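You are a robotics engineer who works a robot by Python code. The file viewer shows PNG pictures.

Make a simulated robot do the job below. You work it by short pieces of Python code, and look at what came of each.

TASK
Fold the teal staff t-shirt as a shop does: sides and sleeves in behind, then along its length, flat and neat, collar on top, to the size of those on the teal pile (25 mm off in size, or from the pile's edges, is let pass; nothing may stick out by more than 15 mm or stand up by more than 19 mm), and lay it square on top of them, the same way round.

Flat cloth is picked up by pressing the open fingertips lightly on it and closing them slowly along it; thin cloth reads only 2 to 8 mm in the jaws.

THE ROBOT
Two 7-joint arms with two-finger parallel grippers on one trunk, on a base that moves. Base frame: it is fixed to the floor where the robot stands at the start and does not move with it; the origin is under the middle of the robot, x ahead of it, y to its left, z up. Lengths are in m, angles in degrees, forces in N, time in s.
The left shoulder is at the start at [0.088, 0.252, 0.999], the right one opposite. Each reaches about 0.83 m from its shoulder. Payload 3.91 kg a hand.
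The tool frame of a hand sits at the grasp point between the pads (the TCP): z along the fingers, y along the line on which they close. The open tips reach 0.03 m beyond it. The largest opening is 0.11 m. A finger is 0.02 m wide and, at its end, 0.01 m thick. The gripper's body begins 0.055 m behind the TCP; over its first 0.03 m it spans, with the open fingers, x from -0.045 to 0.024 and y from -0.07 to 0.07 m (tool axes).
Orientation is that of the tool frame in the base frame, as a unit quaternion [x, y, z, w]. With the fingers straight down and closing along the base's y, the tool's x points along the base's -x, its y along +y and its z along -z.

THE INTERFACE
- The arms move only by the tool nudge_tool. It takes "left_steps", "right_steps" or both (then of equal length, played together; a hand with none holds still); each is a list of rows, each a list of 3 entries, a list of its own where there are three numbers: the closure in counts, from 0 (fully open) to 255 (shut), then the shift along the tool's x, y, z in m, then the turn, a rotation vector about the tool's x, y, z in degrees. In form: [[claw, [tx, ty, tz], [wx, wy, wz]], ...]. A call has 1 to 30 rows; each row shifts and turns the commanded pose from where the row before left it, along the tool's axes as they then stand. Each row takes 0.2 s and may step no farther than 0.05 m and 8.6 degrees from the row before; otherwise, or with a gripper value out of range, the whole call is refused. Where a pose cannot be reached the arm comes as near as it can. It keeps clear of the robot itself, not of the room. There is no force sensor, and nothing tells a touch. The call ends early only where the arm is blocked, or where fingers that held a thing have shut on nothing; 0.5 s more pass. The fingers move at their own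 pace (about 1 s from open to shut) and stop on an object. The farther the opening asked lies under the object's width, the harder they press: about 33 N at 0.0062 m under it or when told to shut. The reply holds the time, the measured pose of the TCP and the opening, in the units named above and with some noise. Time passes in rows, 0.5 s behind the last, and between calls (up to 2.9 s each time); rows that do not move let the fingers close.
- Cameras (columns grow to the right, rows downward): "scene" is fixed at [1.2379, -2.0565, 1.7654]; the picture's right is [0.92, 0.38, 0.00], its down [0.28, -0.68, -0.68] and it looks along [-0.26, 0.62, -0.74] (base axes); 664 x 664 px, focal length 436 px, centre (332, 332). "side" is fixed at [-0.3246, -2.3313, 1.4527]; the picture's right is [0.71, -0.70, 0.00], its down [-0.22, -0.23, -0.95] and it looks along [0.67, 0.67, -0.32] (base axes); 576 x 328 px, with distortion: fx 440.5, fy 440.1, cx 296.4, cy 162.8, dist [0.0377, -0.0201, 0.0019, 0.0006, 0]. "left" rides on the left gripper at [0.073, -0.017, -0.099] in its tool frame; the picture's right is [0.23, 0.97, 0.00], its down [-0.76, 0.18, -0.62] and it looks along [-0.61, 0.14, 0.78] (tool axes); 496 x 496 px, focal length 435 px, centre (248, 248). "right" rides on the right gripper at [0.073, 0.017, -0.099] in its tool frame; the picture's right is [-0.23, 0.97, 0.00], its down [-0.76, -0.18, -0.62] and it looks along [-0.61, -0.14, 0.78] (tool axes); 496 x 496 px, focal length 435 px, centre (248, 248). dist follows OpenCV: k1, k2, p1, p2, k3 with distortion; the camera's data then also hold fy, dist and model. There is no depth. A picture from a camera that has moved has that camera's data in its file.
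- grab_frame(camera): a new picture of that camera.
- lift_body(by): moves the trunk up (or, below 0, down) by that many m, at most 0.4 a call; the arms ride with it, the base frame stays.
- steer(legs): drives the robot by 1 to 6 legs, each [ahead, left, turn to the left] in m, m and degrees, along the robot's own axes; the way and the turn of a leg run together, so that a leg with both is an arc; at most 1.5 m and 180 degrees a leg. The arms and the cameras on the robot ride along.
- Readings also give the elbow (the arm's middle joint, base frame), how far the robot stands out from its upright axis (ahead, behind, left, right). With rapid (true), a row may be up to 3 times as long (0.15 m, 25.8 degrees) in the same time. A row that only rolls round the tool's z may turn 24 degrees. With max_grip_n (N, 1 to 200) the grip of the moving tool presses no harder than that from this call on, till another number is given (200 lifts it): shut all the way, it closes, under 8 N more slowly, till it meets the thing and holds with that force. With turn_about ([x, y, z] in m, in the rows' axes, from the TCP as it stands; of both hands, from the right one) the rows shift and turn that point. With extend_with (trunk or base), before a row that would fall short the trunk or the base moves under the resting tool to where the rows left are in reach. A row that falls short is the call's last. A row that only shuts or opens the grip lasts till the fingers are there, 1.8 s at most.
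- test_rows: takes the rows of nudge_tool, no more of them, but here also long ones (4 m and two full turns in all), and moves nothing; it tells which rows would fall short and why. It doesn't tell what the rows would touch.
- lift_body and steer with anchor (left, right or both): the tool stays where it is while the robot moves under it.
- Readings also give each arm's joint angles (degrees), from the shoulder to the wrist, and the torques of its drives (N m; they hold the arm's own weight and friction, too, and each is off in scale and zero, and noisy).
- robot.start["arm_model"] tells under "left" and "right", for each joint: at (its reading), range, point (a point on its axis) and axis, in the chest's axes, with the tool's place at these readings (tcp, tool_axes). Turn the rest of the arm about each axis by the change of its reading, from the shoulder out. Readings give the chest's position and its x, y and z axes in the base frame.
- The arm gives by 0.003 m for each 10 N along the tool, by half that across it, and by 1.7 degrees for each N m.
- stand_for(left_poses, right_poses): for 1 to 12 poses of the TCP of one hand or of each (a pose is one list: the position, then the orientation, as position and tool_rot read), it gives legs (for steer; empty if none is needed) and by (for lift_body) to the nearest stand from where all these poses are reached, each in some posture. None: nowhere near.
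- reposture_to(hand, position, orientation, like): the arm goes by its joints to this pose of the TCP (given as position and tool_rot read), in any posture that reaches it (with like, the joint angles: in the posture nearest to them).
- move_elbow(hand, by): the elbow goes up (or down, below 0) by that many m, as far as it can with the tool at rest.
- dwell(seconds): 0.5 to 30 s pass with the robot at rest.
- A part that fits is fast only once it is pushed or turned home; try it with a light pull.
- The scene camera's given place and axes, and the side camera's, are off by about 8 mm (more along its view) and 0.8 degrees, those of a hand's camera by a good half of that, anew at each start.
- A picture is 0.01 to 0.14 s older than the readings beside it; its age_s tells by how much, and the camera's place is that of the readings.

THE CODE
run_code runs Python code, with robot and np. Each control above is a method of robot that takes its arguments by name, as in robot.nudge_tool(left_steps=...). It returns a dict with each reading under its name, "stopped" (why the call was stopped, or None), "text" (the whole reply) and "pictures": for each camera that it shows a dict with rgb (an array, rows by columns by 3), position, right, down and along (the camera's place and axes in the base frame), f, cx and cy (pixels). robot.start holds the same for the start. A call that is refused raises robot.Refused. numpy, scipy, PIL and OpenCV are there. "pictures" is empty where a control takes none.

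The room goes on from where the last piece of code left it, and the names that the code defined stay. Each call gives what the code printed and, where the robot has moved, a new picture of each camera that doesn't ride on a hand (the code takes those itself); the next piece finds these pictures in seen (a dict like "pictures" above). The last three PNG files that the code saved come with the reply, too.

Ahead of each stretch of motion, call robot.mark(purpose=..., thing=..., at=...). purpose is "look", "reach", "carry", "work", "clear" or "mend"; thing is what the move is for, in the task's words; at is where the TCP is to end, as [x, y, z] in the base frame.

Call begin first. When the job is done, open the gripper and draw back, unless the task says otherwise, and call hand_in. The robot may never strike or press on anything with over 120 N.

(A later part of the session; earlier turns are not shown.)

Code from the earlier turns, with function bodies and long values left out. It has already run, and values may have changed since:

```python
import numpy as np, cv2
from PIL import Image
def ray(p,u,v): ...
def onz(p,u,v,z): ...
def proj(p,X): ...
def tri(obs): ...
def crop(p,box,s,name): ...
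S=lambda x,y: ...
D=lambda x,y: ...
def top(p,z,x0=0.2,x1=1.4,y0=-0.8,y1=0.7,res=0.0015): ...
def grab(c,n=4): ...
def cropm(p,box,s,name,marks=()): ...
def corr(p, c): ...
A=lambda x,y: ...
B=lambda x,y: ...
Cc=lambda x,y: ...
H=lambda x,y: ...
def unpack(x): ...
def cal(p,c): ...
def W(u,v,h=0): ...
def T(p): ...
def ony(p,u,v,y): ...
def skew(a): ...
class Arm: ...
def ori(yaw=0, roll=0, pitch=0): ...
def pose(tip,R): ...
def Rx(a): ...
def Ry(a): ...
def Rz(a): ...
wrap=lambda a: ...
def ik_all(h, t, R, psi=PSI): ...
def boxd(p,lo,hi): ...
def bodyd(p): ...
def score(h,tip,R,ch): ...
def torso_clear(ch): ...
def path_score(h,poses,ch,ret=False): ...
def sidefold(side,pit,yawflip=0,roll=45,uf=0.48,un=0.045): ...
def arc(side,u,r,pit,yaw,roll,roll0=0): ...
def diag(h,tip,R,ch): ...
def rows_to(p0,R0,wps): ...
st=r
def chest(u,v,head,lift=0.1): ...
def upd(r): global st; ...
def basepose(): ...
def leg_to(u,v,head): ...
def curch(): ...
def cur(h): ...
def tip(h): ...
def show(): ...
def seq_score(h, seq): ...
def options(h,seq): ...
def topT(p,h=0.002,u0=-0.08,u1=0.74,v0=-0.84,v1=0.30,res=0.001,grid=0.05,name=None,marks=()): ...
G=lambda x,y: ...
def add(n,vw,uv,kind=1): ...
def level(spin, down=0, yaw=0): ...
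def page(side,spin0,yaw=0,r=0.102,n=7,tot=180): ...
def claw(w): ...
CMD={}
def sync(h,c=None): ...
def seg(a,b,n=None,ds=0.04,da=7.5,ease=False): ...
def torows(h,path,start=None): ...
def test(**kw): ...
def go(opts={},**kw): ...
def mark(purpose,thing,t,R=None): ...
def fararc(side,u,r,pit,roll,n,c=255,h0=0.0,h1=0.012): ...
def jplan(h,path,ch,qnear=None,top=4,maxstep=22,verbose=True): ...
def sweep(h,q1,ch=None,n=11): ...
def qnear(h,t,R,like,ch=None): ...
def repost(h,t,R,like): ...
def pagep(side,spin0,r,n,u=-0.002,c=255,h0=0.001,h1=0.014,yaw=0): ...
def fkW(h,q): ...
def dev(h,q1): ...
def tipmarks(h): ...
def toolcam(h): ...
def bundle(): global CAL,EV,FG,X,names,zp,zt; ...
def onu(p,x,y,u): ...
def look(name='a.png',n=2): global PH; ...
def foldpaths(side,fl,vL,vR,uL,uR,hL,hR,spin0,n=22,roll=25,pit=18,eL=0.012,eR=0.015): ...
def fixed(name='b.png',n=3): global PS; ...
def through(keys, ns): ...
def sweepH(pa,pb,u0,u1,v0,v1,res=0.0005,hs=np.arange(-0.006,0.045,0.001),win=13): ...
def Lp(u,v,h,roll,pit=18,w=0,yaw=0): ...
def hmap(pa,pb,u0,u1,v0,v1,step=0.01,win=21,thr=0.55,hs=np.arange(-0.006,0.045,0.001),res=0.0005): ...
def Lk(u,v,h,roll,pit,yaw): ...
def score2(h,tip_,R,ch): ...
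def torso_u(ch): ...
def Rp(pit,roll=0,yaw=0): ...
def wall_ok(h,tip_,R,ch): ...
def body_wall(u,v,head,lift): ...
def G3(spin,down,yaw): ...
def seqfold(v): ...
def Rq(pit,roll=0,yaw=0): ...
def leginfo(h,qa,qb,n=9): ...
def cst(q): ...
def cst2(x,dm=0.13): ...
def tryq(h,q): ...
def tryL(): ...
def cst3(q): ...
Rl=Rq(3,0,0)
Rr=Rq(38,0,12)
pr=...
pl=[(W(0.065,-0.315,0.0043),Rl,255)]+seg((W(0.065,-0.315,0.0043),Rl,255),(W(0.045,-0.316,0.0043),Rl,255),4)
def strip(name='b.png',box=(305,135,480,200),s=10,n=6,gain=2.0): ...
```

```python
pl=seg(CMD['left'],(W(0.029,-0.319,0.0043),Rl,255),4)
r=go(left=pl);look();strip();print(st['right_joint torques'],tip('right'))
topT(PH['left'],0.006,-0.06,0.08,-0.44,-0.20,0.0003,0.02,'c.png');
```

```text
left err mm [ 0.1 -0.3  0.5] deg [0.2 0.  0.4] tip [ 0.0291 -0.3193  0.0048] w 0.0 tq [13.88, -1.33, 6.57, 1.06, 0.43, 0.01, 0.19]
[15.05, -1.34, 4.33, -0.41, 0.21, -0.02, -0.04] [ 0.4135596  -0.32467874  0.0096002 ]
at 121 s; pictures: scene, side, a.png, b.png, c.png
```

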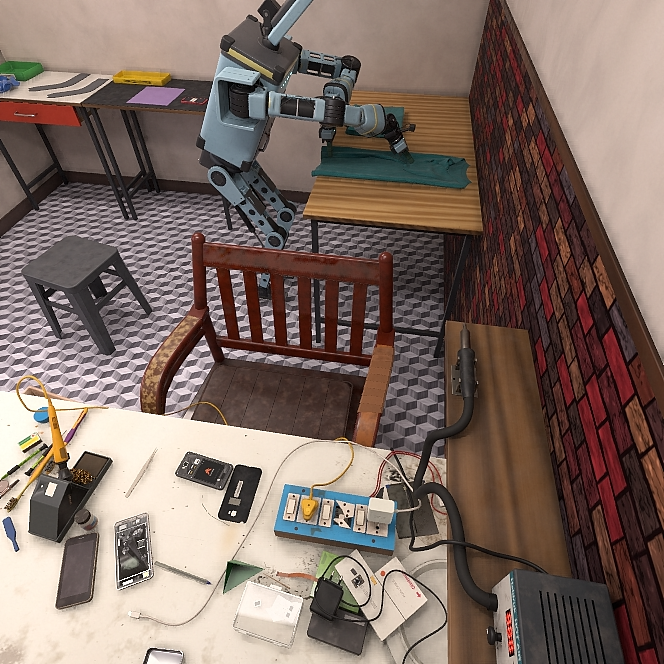

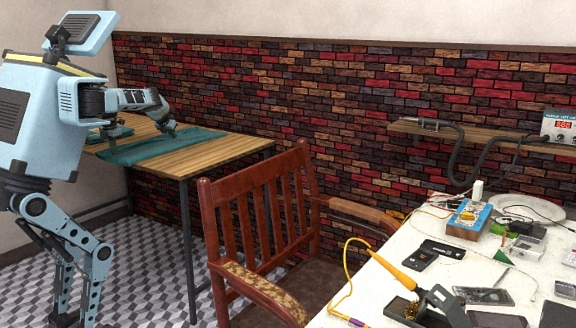

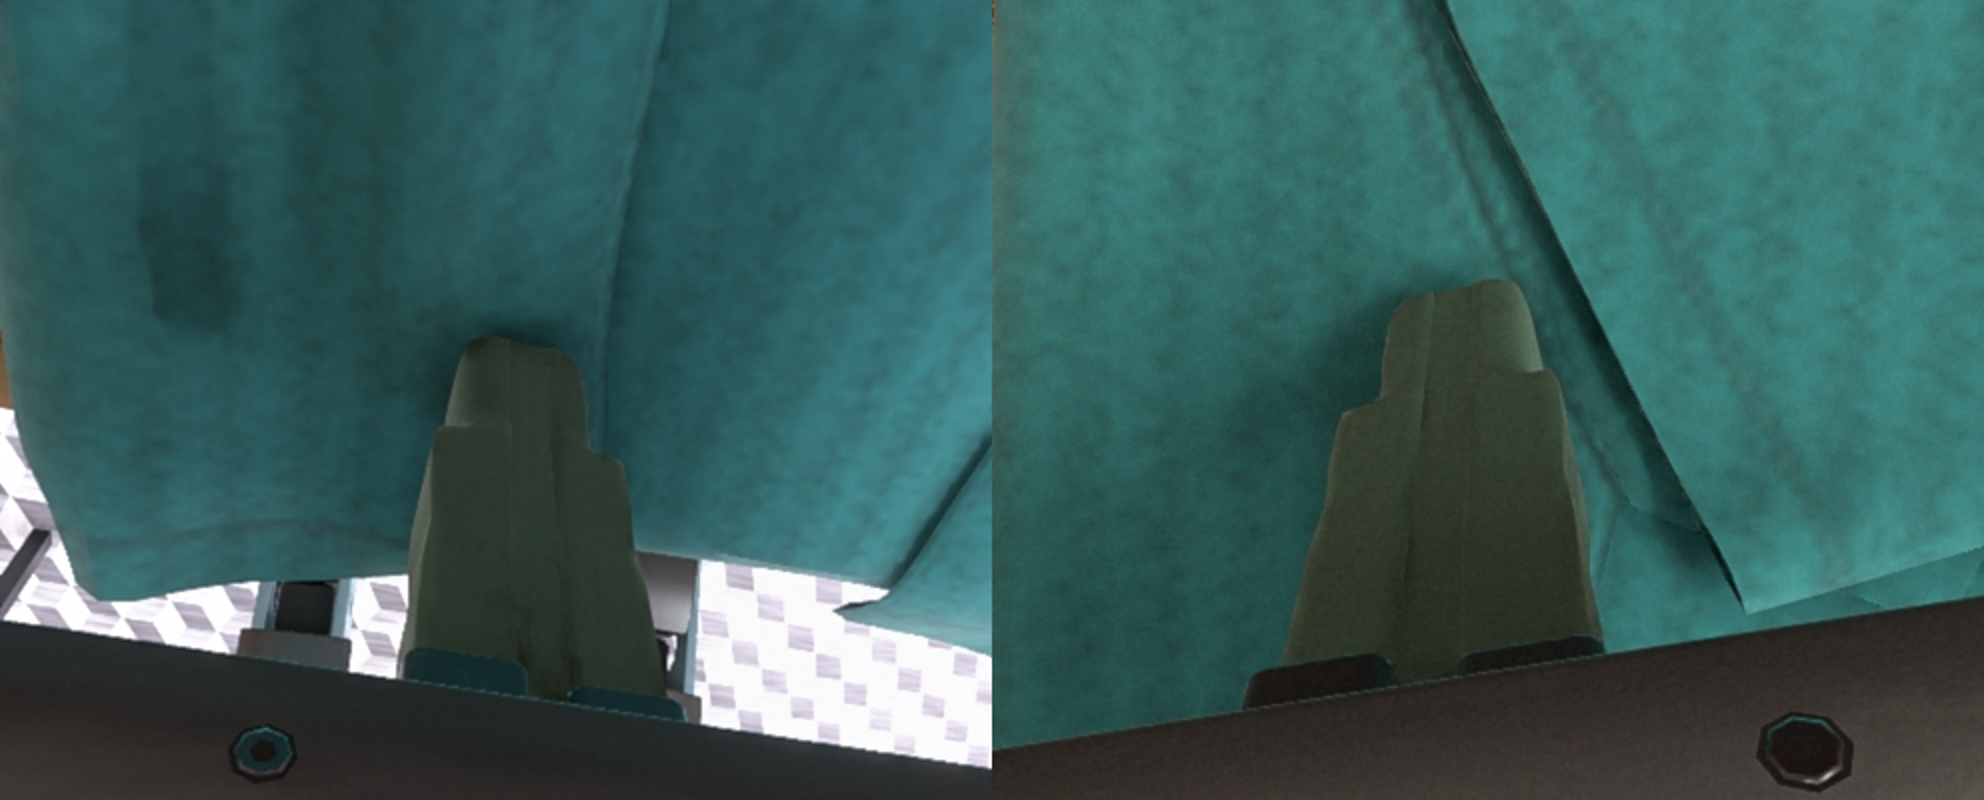

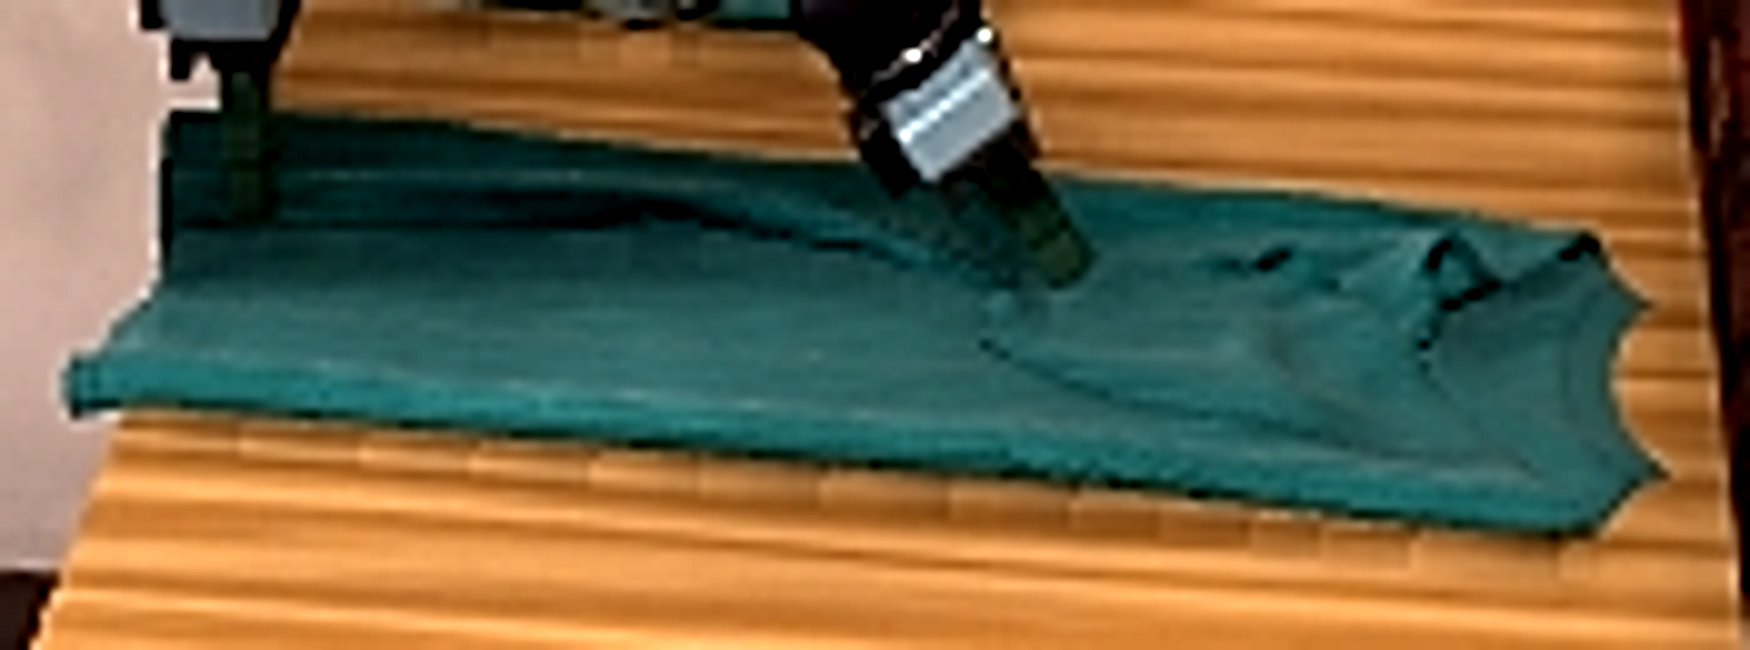

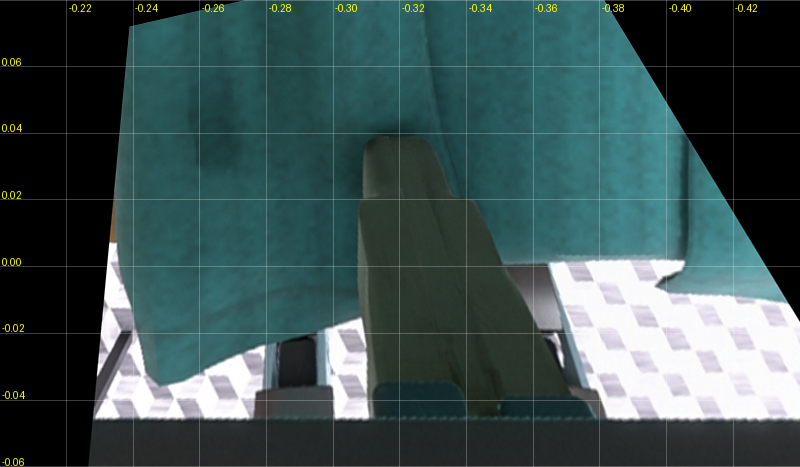

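```python
pl=seg(CMD['left'],(W(0.018,-0.321,0.0043),Rl,255),3)
r=go(left=pl);look();strip();print(st['right_joint torques'],tip('right'))
topT(PH['left'],0.006,-0.06,0.08,-0.44,-0.20,0.0003,0.02,'c.png');
```

```text
left err mm [ 0.  -0.3  0.5] deg [0.2 0.  0.3] tip [ 0.018  -0.3213  0.0048] w 0.0 tq [14.0, -0.39, 6.84, 0.98, 0.29, 0.01, 0.11]
[15.41, -1.41, 4.17, -0.27, 0.13, -0.02, 0.03] [ 0.41358133 -0.32458113  0.0096002 ]
at 123 s; pictures: scene, side, a.png, b.png, c.png
```

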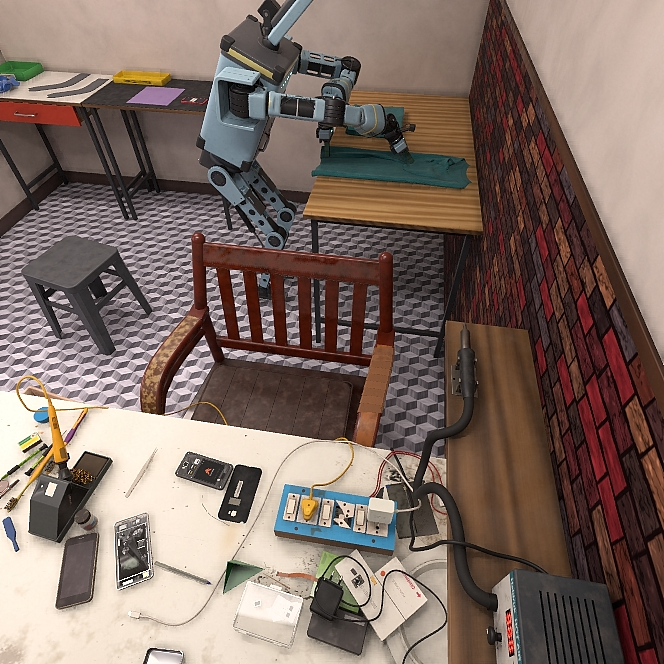

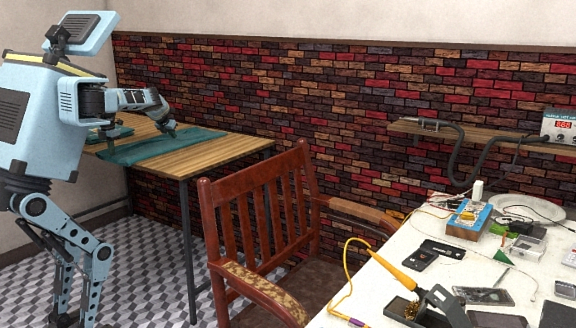

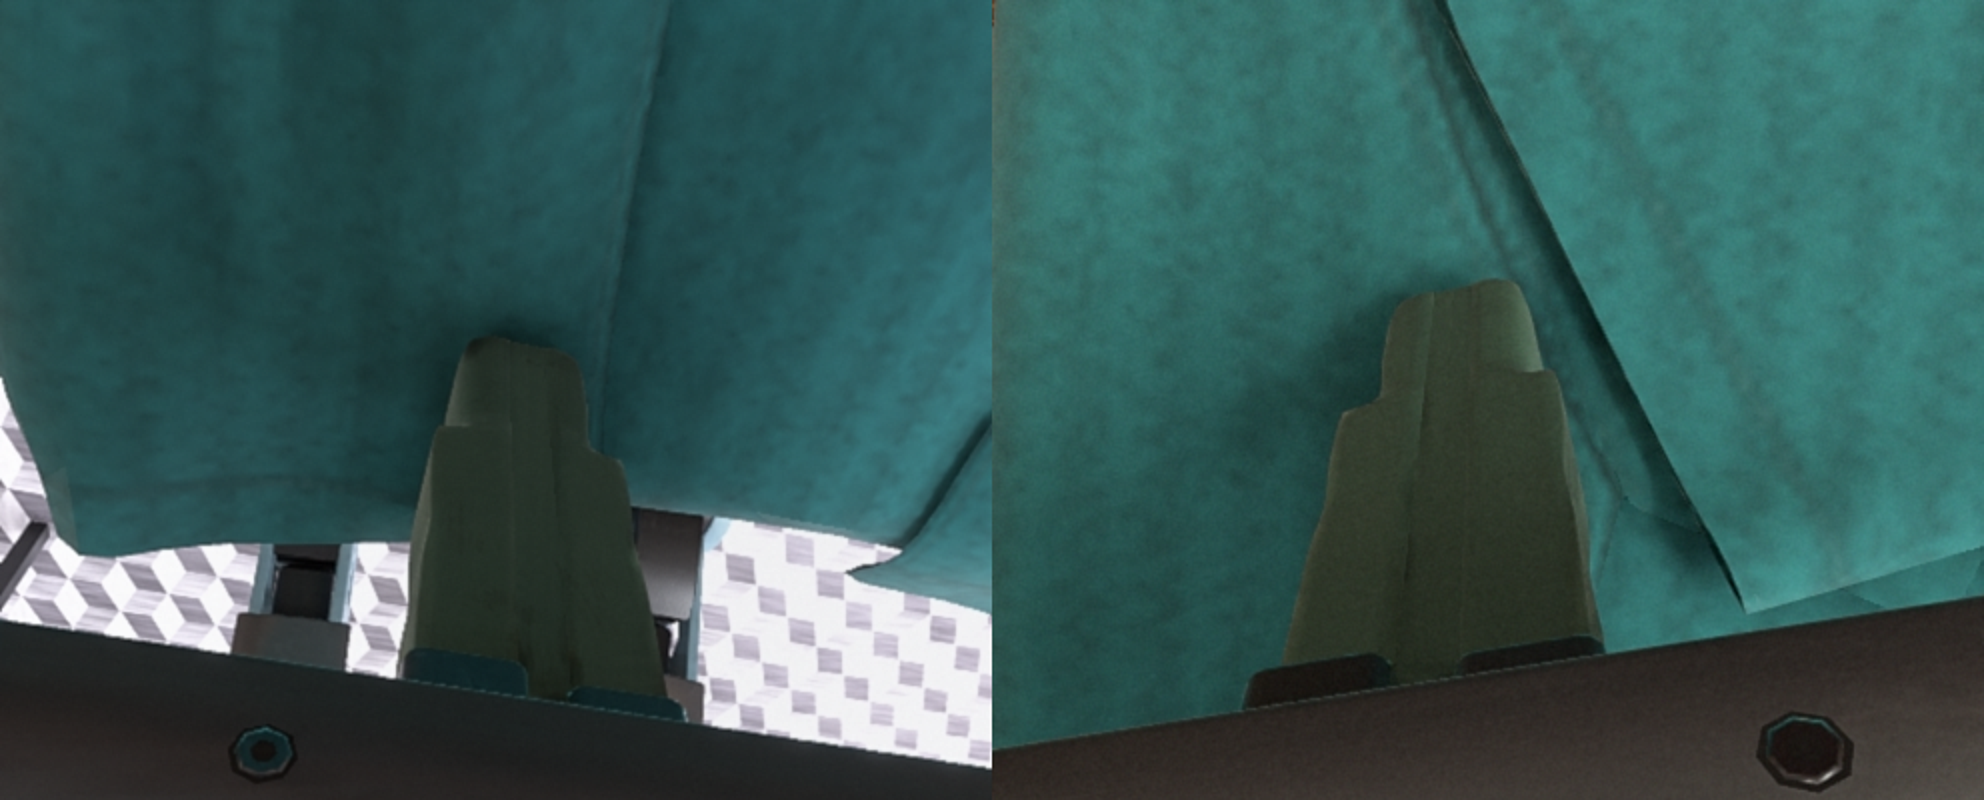

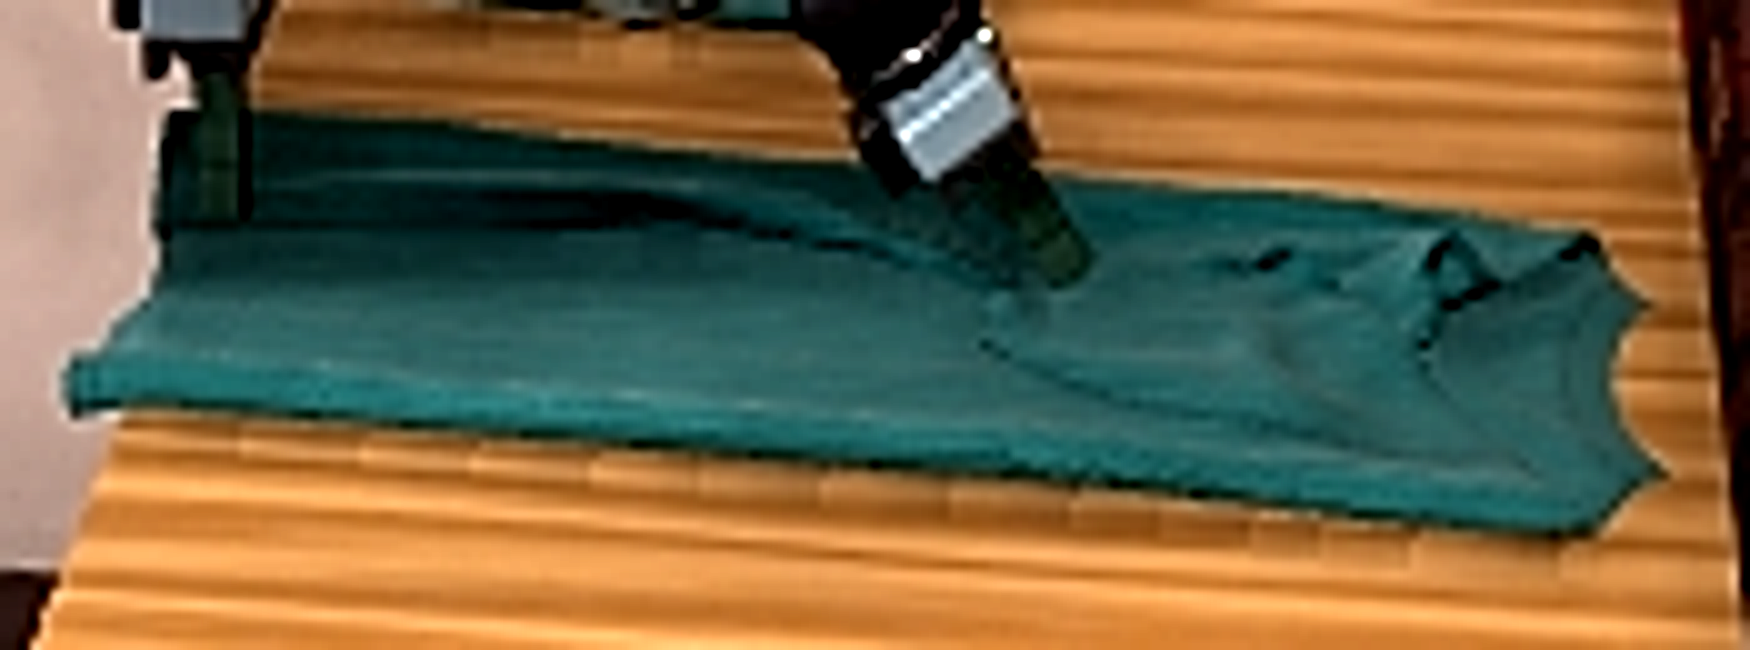

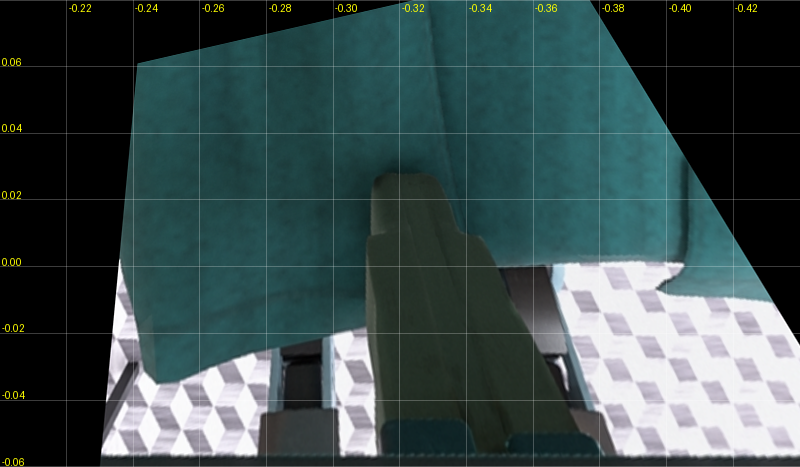

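```python
R18=Rq(18)
c35=claw(0.035)
mark('reach','shoulders of the teal t-shirt',W(0.33,-0.255,0.17),R18)
a=(W(0.018,-0.321,0.03),Rl,255);b=(W(0.41,-0.324,0.04),Rr,255)
pl=seg(CMD['left'],a,2)+[(W(0.02,-0.315,0.06),Rl,255),(W(0.03,-0.305,0.09),Rl,240)]
pl+=seg(pl[-1],(W(0.30,-0.255,0.17),R18,claw(0.09)),8)
pr=[CMD['right']]+seg(CMD['right'],b,2)
pr+=seg(pr[-1],(W(0.36,-0.47,0.17),R18,claw(0.09)),7);pr+=[pr[-1]]*2
test(left=pl,right=pr)
r=go(left=pl,right=pr);look();strip()
a=topT(PH['left'],0.008,0.0,0.46,-0.54,-0.18,0.0005,0.02)
b=topT(PH['right'],0.008,0.0,0.46,-0.54,-0.18,0.0005,0.02)
im=Image.new('RGB',(a.width*2,a.height));im.paste(a,(0,0));im.paste(b,(a.width,0));im.save('c.png')
```

```text
every row is in reach
left err mm [ 0.1 -0.5 -0.2] deg [ 0.   0.  -0.1] tip [ 0.3001 -0.2555  0.1698] w 0.0899 tq [20.25, -0.04, 8.64, -1.15, 0.02, 0.06, 0.17]
right err mm [ 0.5 -0.3 -0.4] deg [-0.2  0.   0.2] tip [ 0.3605 -0.4703  0.1696] w 0.0899 tq [20.34, -0.22, 8.17, -1.64, -0.36, 0.17, 0.01]
at 126 s; pictures: scene, side, a.png, b.png, c.png
```

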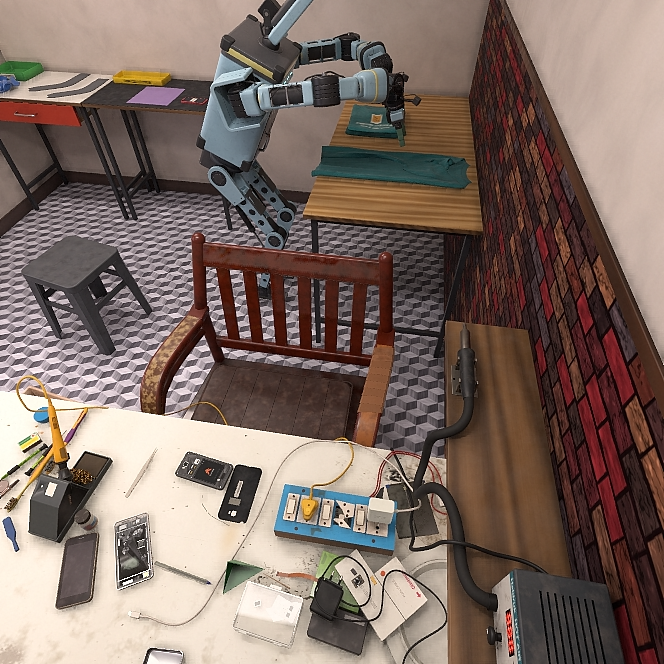

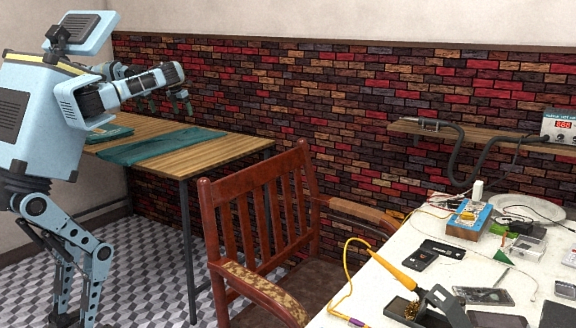

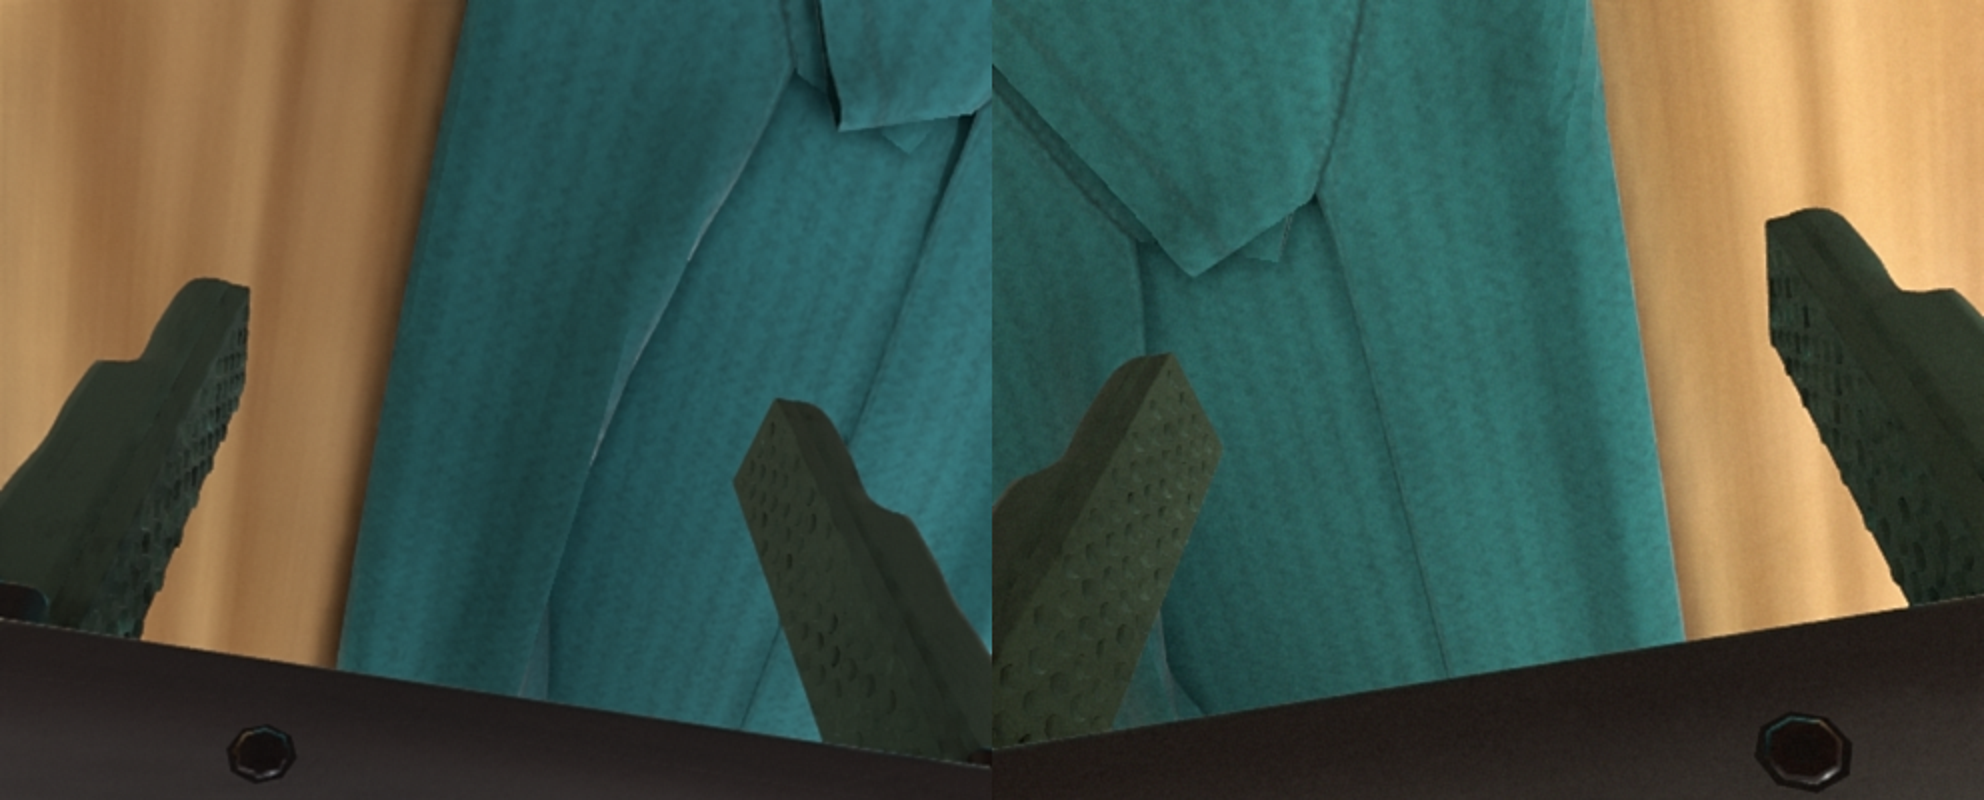

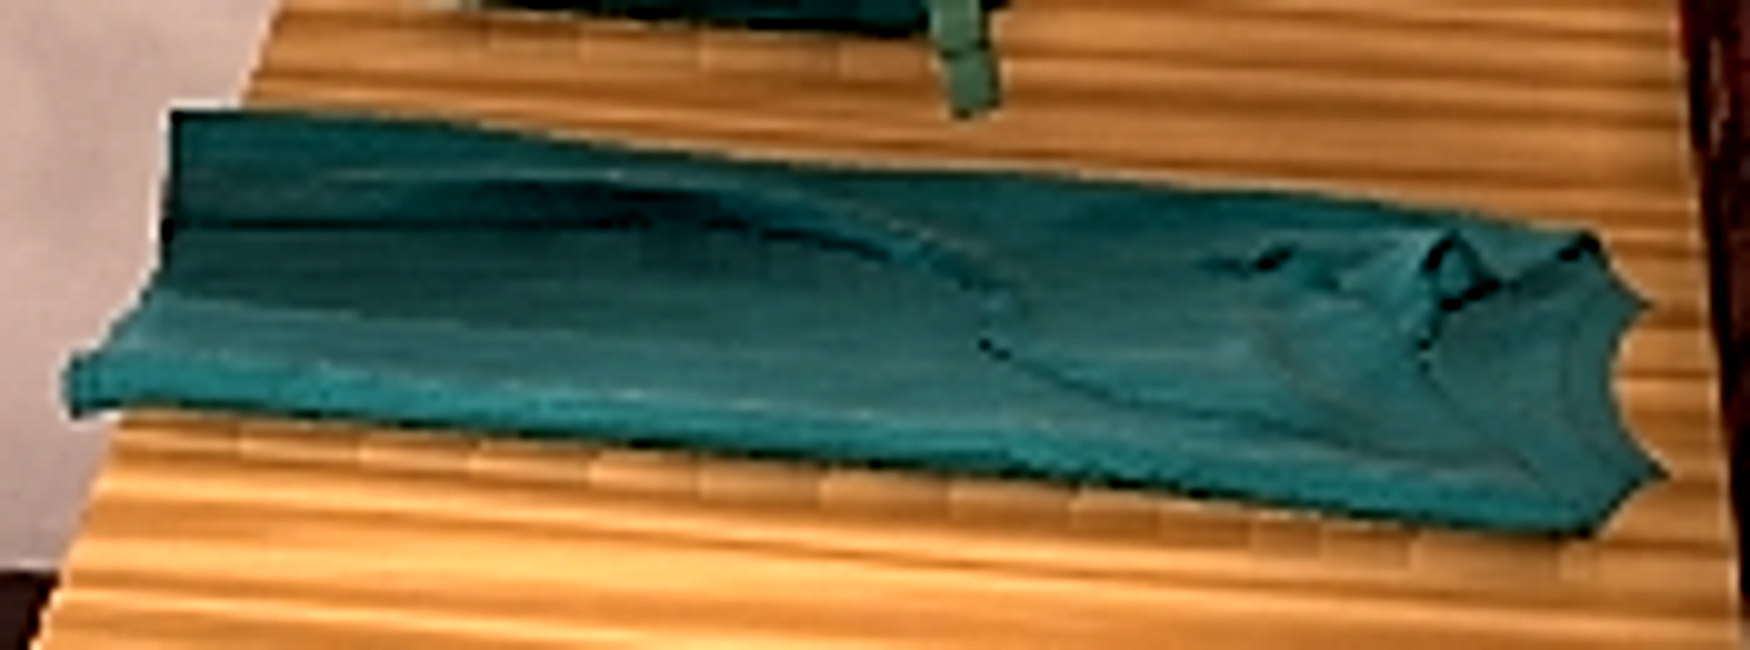

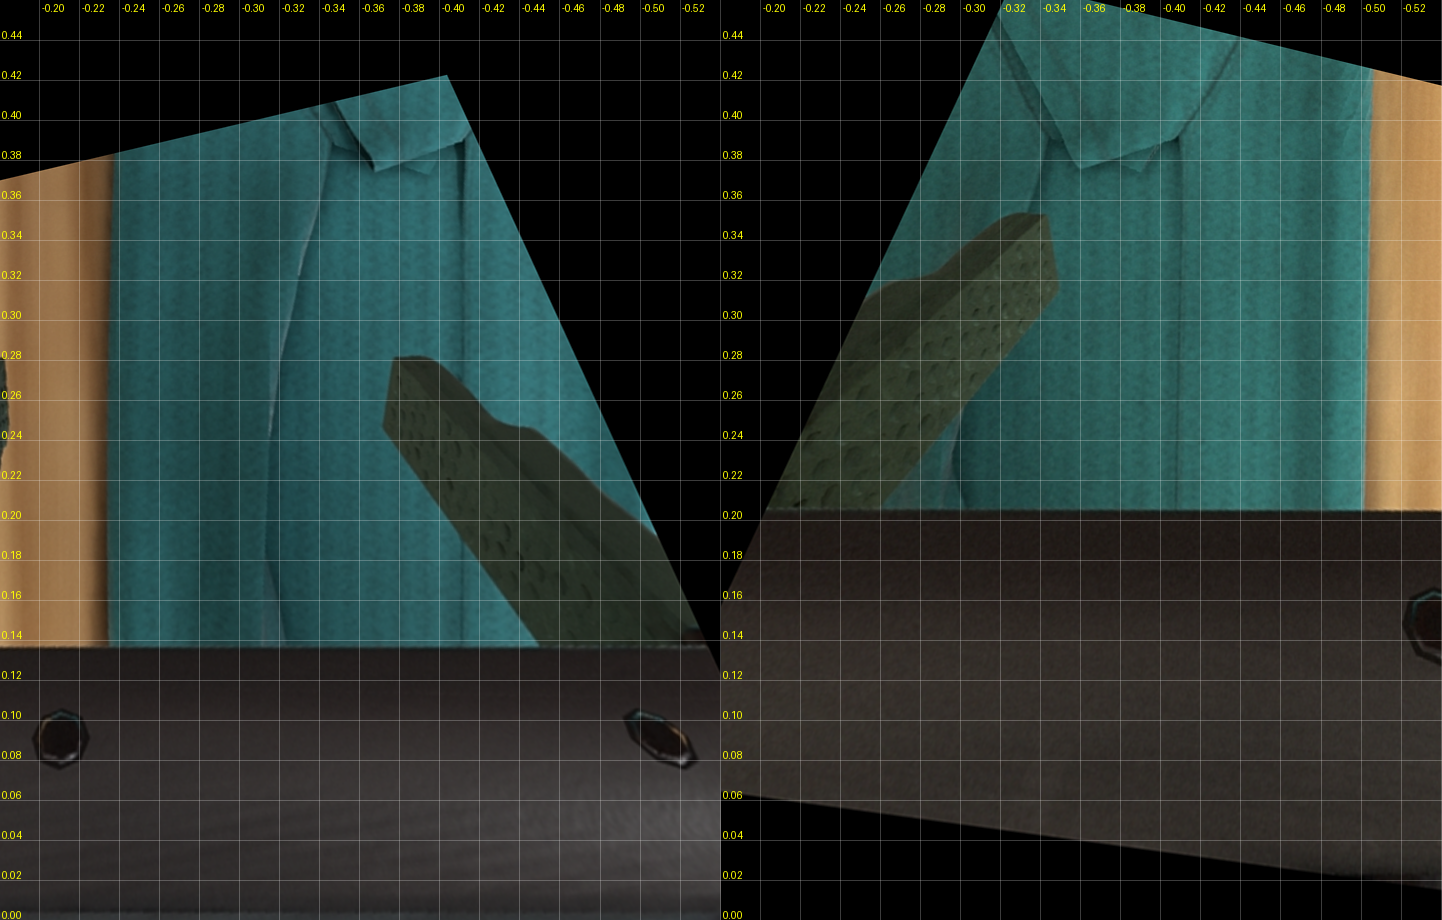

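```python
mark('mend','left flap of the teal t-shirt',W(0.062,-0.322,0.003),Rl)
pl=seg(CMD['left'],(W(0.078,-0.316,0.025),Rl,255),8,ease=True)
pl+=seg(pl[-1],(W(0.076,-0.317,0.0025),Rl,255),3)
pr=[CMD['right']]+seg(CMD['right'],(W(0.411,-0.326,0.03),Rr,255),7,ease=True)
pr+=seg(pr[-1],(W(0.411,-0.326,0.0055),Rr,255),3)
r=go(left=pl,right=pr);look();strip();
```

```text
left err mm [ 0.  -0.4  1.5] deg [ 0.1  0.2 -0.2] tip [ 0.076  -0.3174  0.004 ] w 0.0 tq [14.14, -1.51, 5.86, 1.17, 0.62, 0.09, 0.18]
right err mm [ 1.4 -0.5  4.5] deg [-0.   0.4  0.1] tip [ 0.4124 -0.3265  0.01  ] w 0.0 tq [14.59, -0.69, 4.06, 0.06, 0.3, -0.1, 0.01]
at 129 s; pictures: scene, side, a.png, b.png
```

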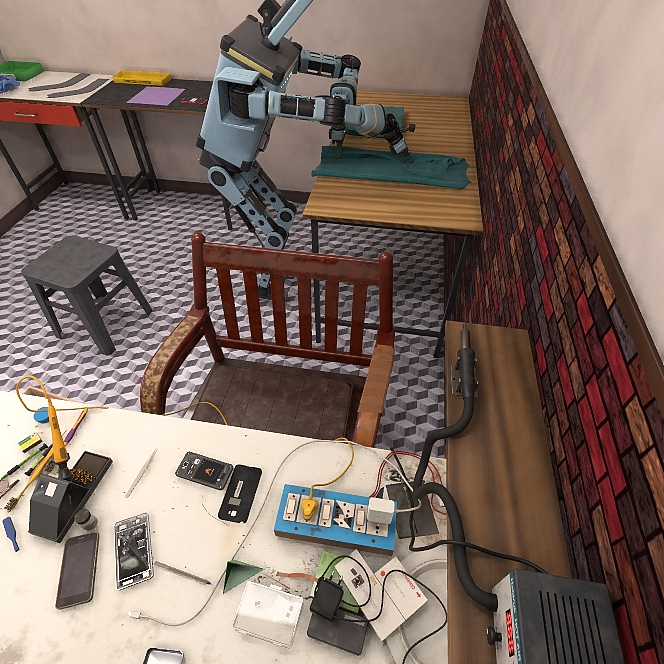

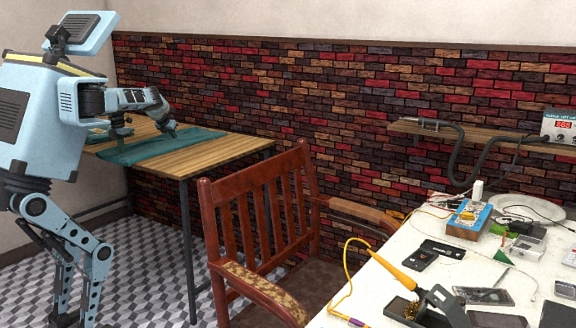

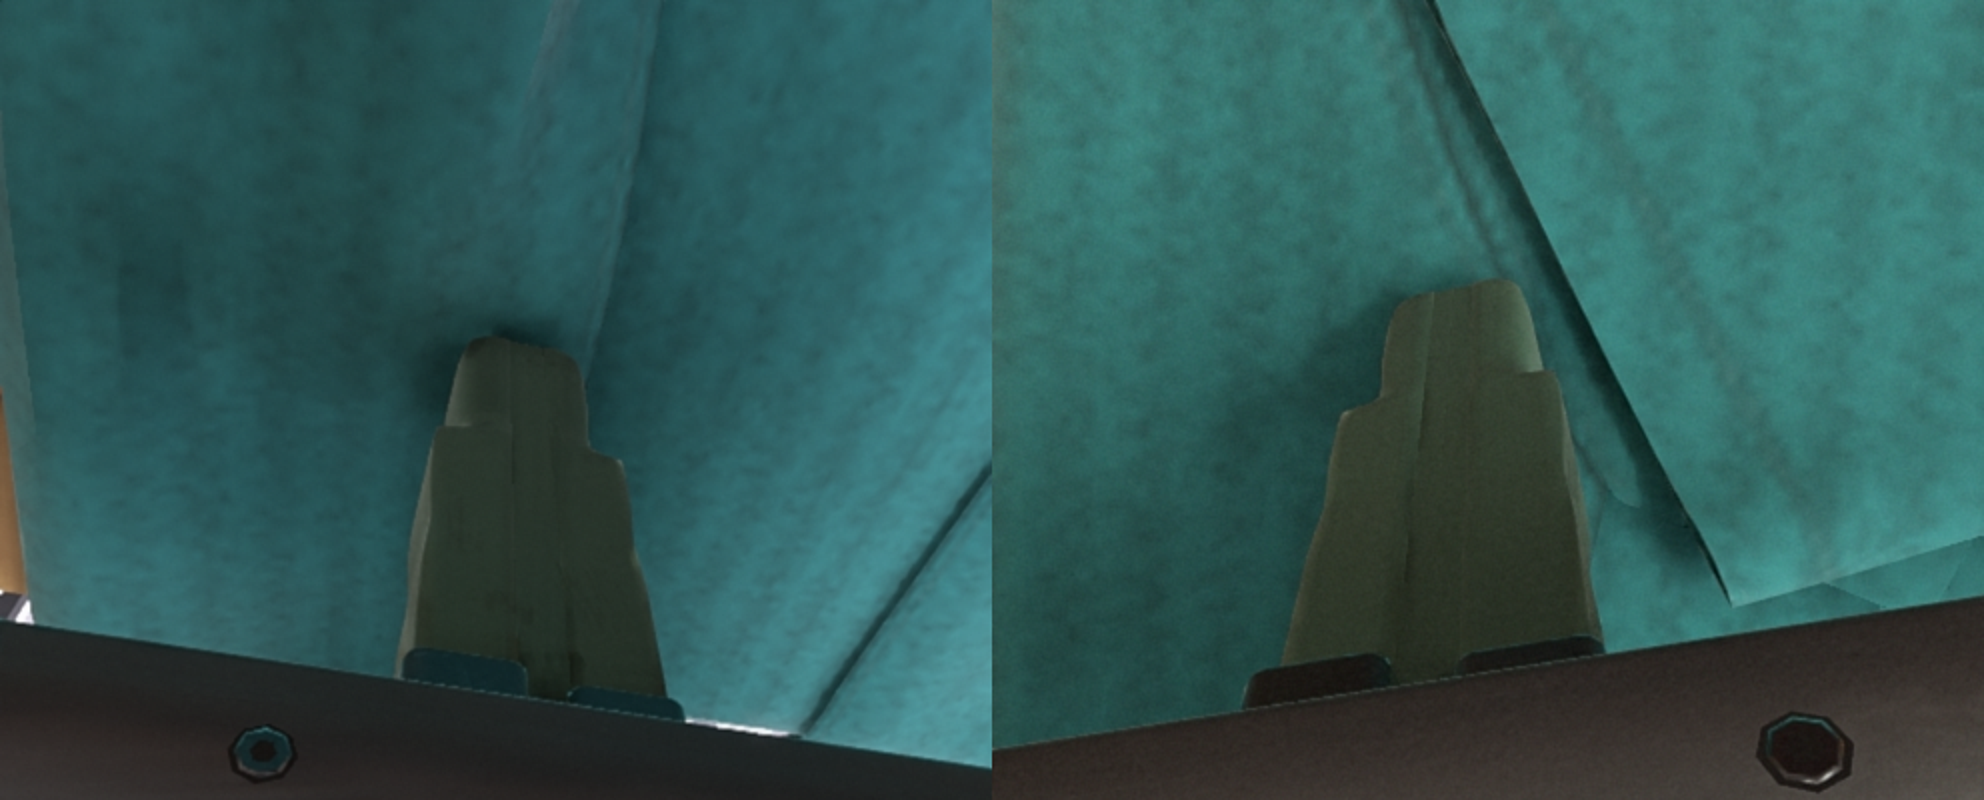

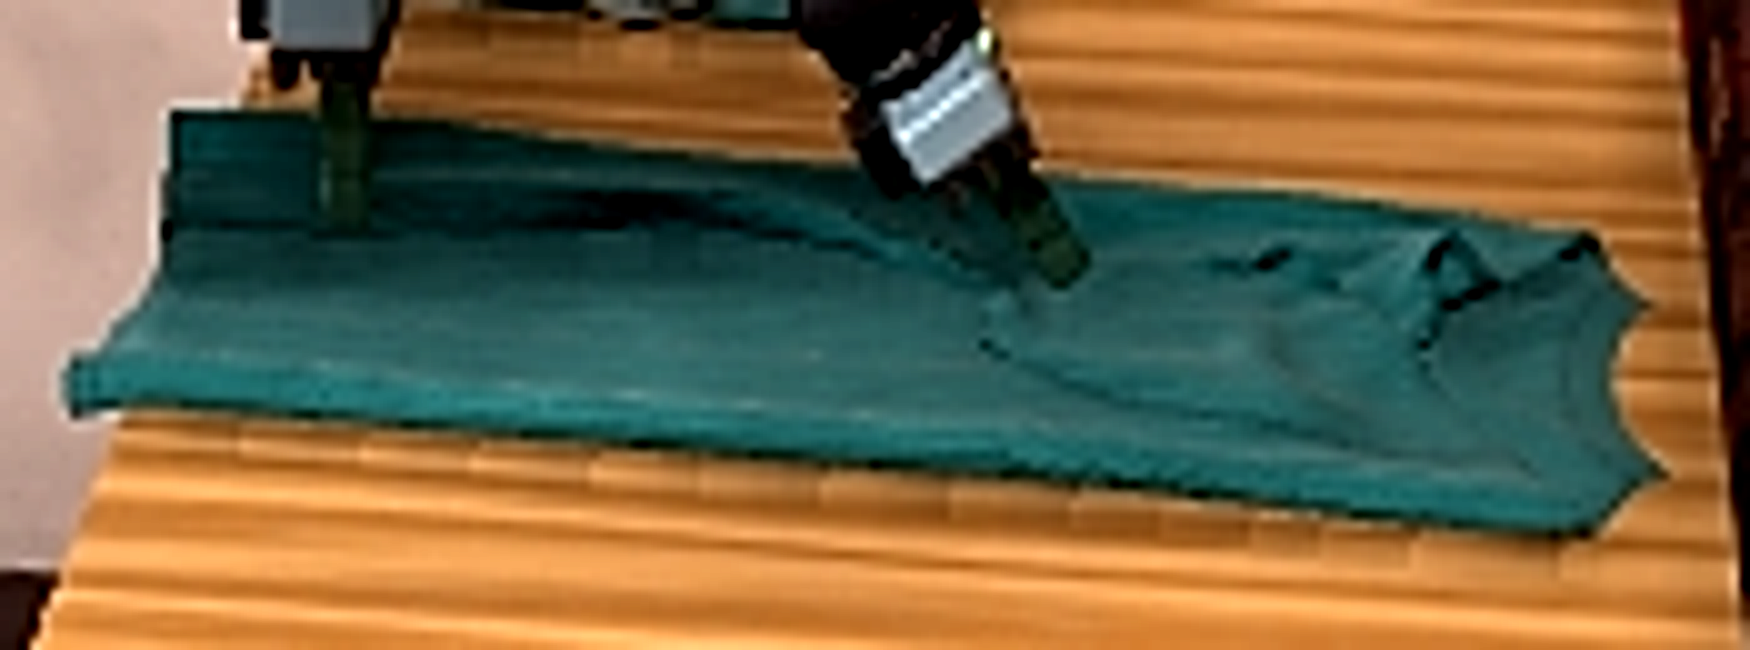

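```python
pl=seg(CMD['left'],(W(0.064,-0.321,0.003),Rl,255),4)
r=go(left=pl);look();strip();print(st['right_joint torques'],tip('right'))
```

```text
left err mm [ 1.6 -0.2  0.9] deg [-0.   0.5  0. ] tip [ 0.0656 -0.3212  0.0039] w 0.0 tq [12.65, -1.88, 5.77, 1.72, 0.95, 0.16, 0.21]
[15.47, -0.44, 4.31, -0.35, 0.25, -0.23, -0.01] [ 0.4122391  -0.32655697  0.00996804]
at 130 s; pictures: scene, side, a.png, b.png
```

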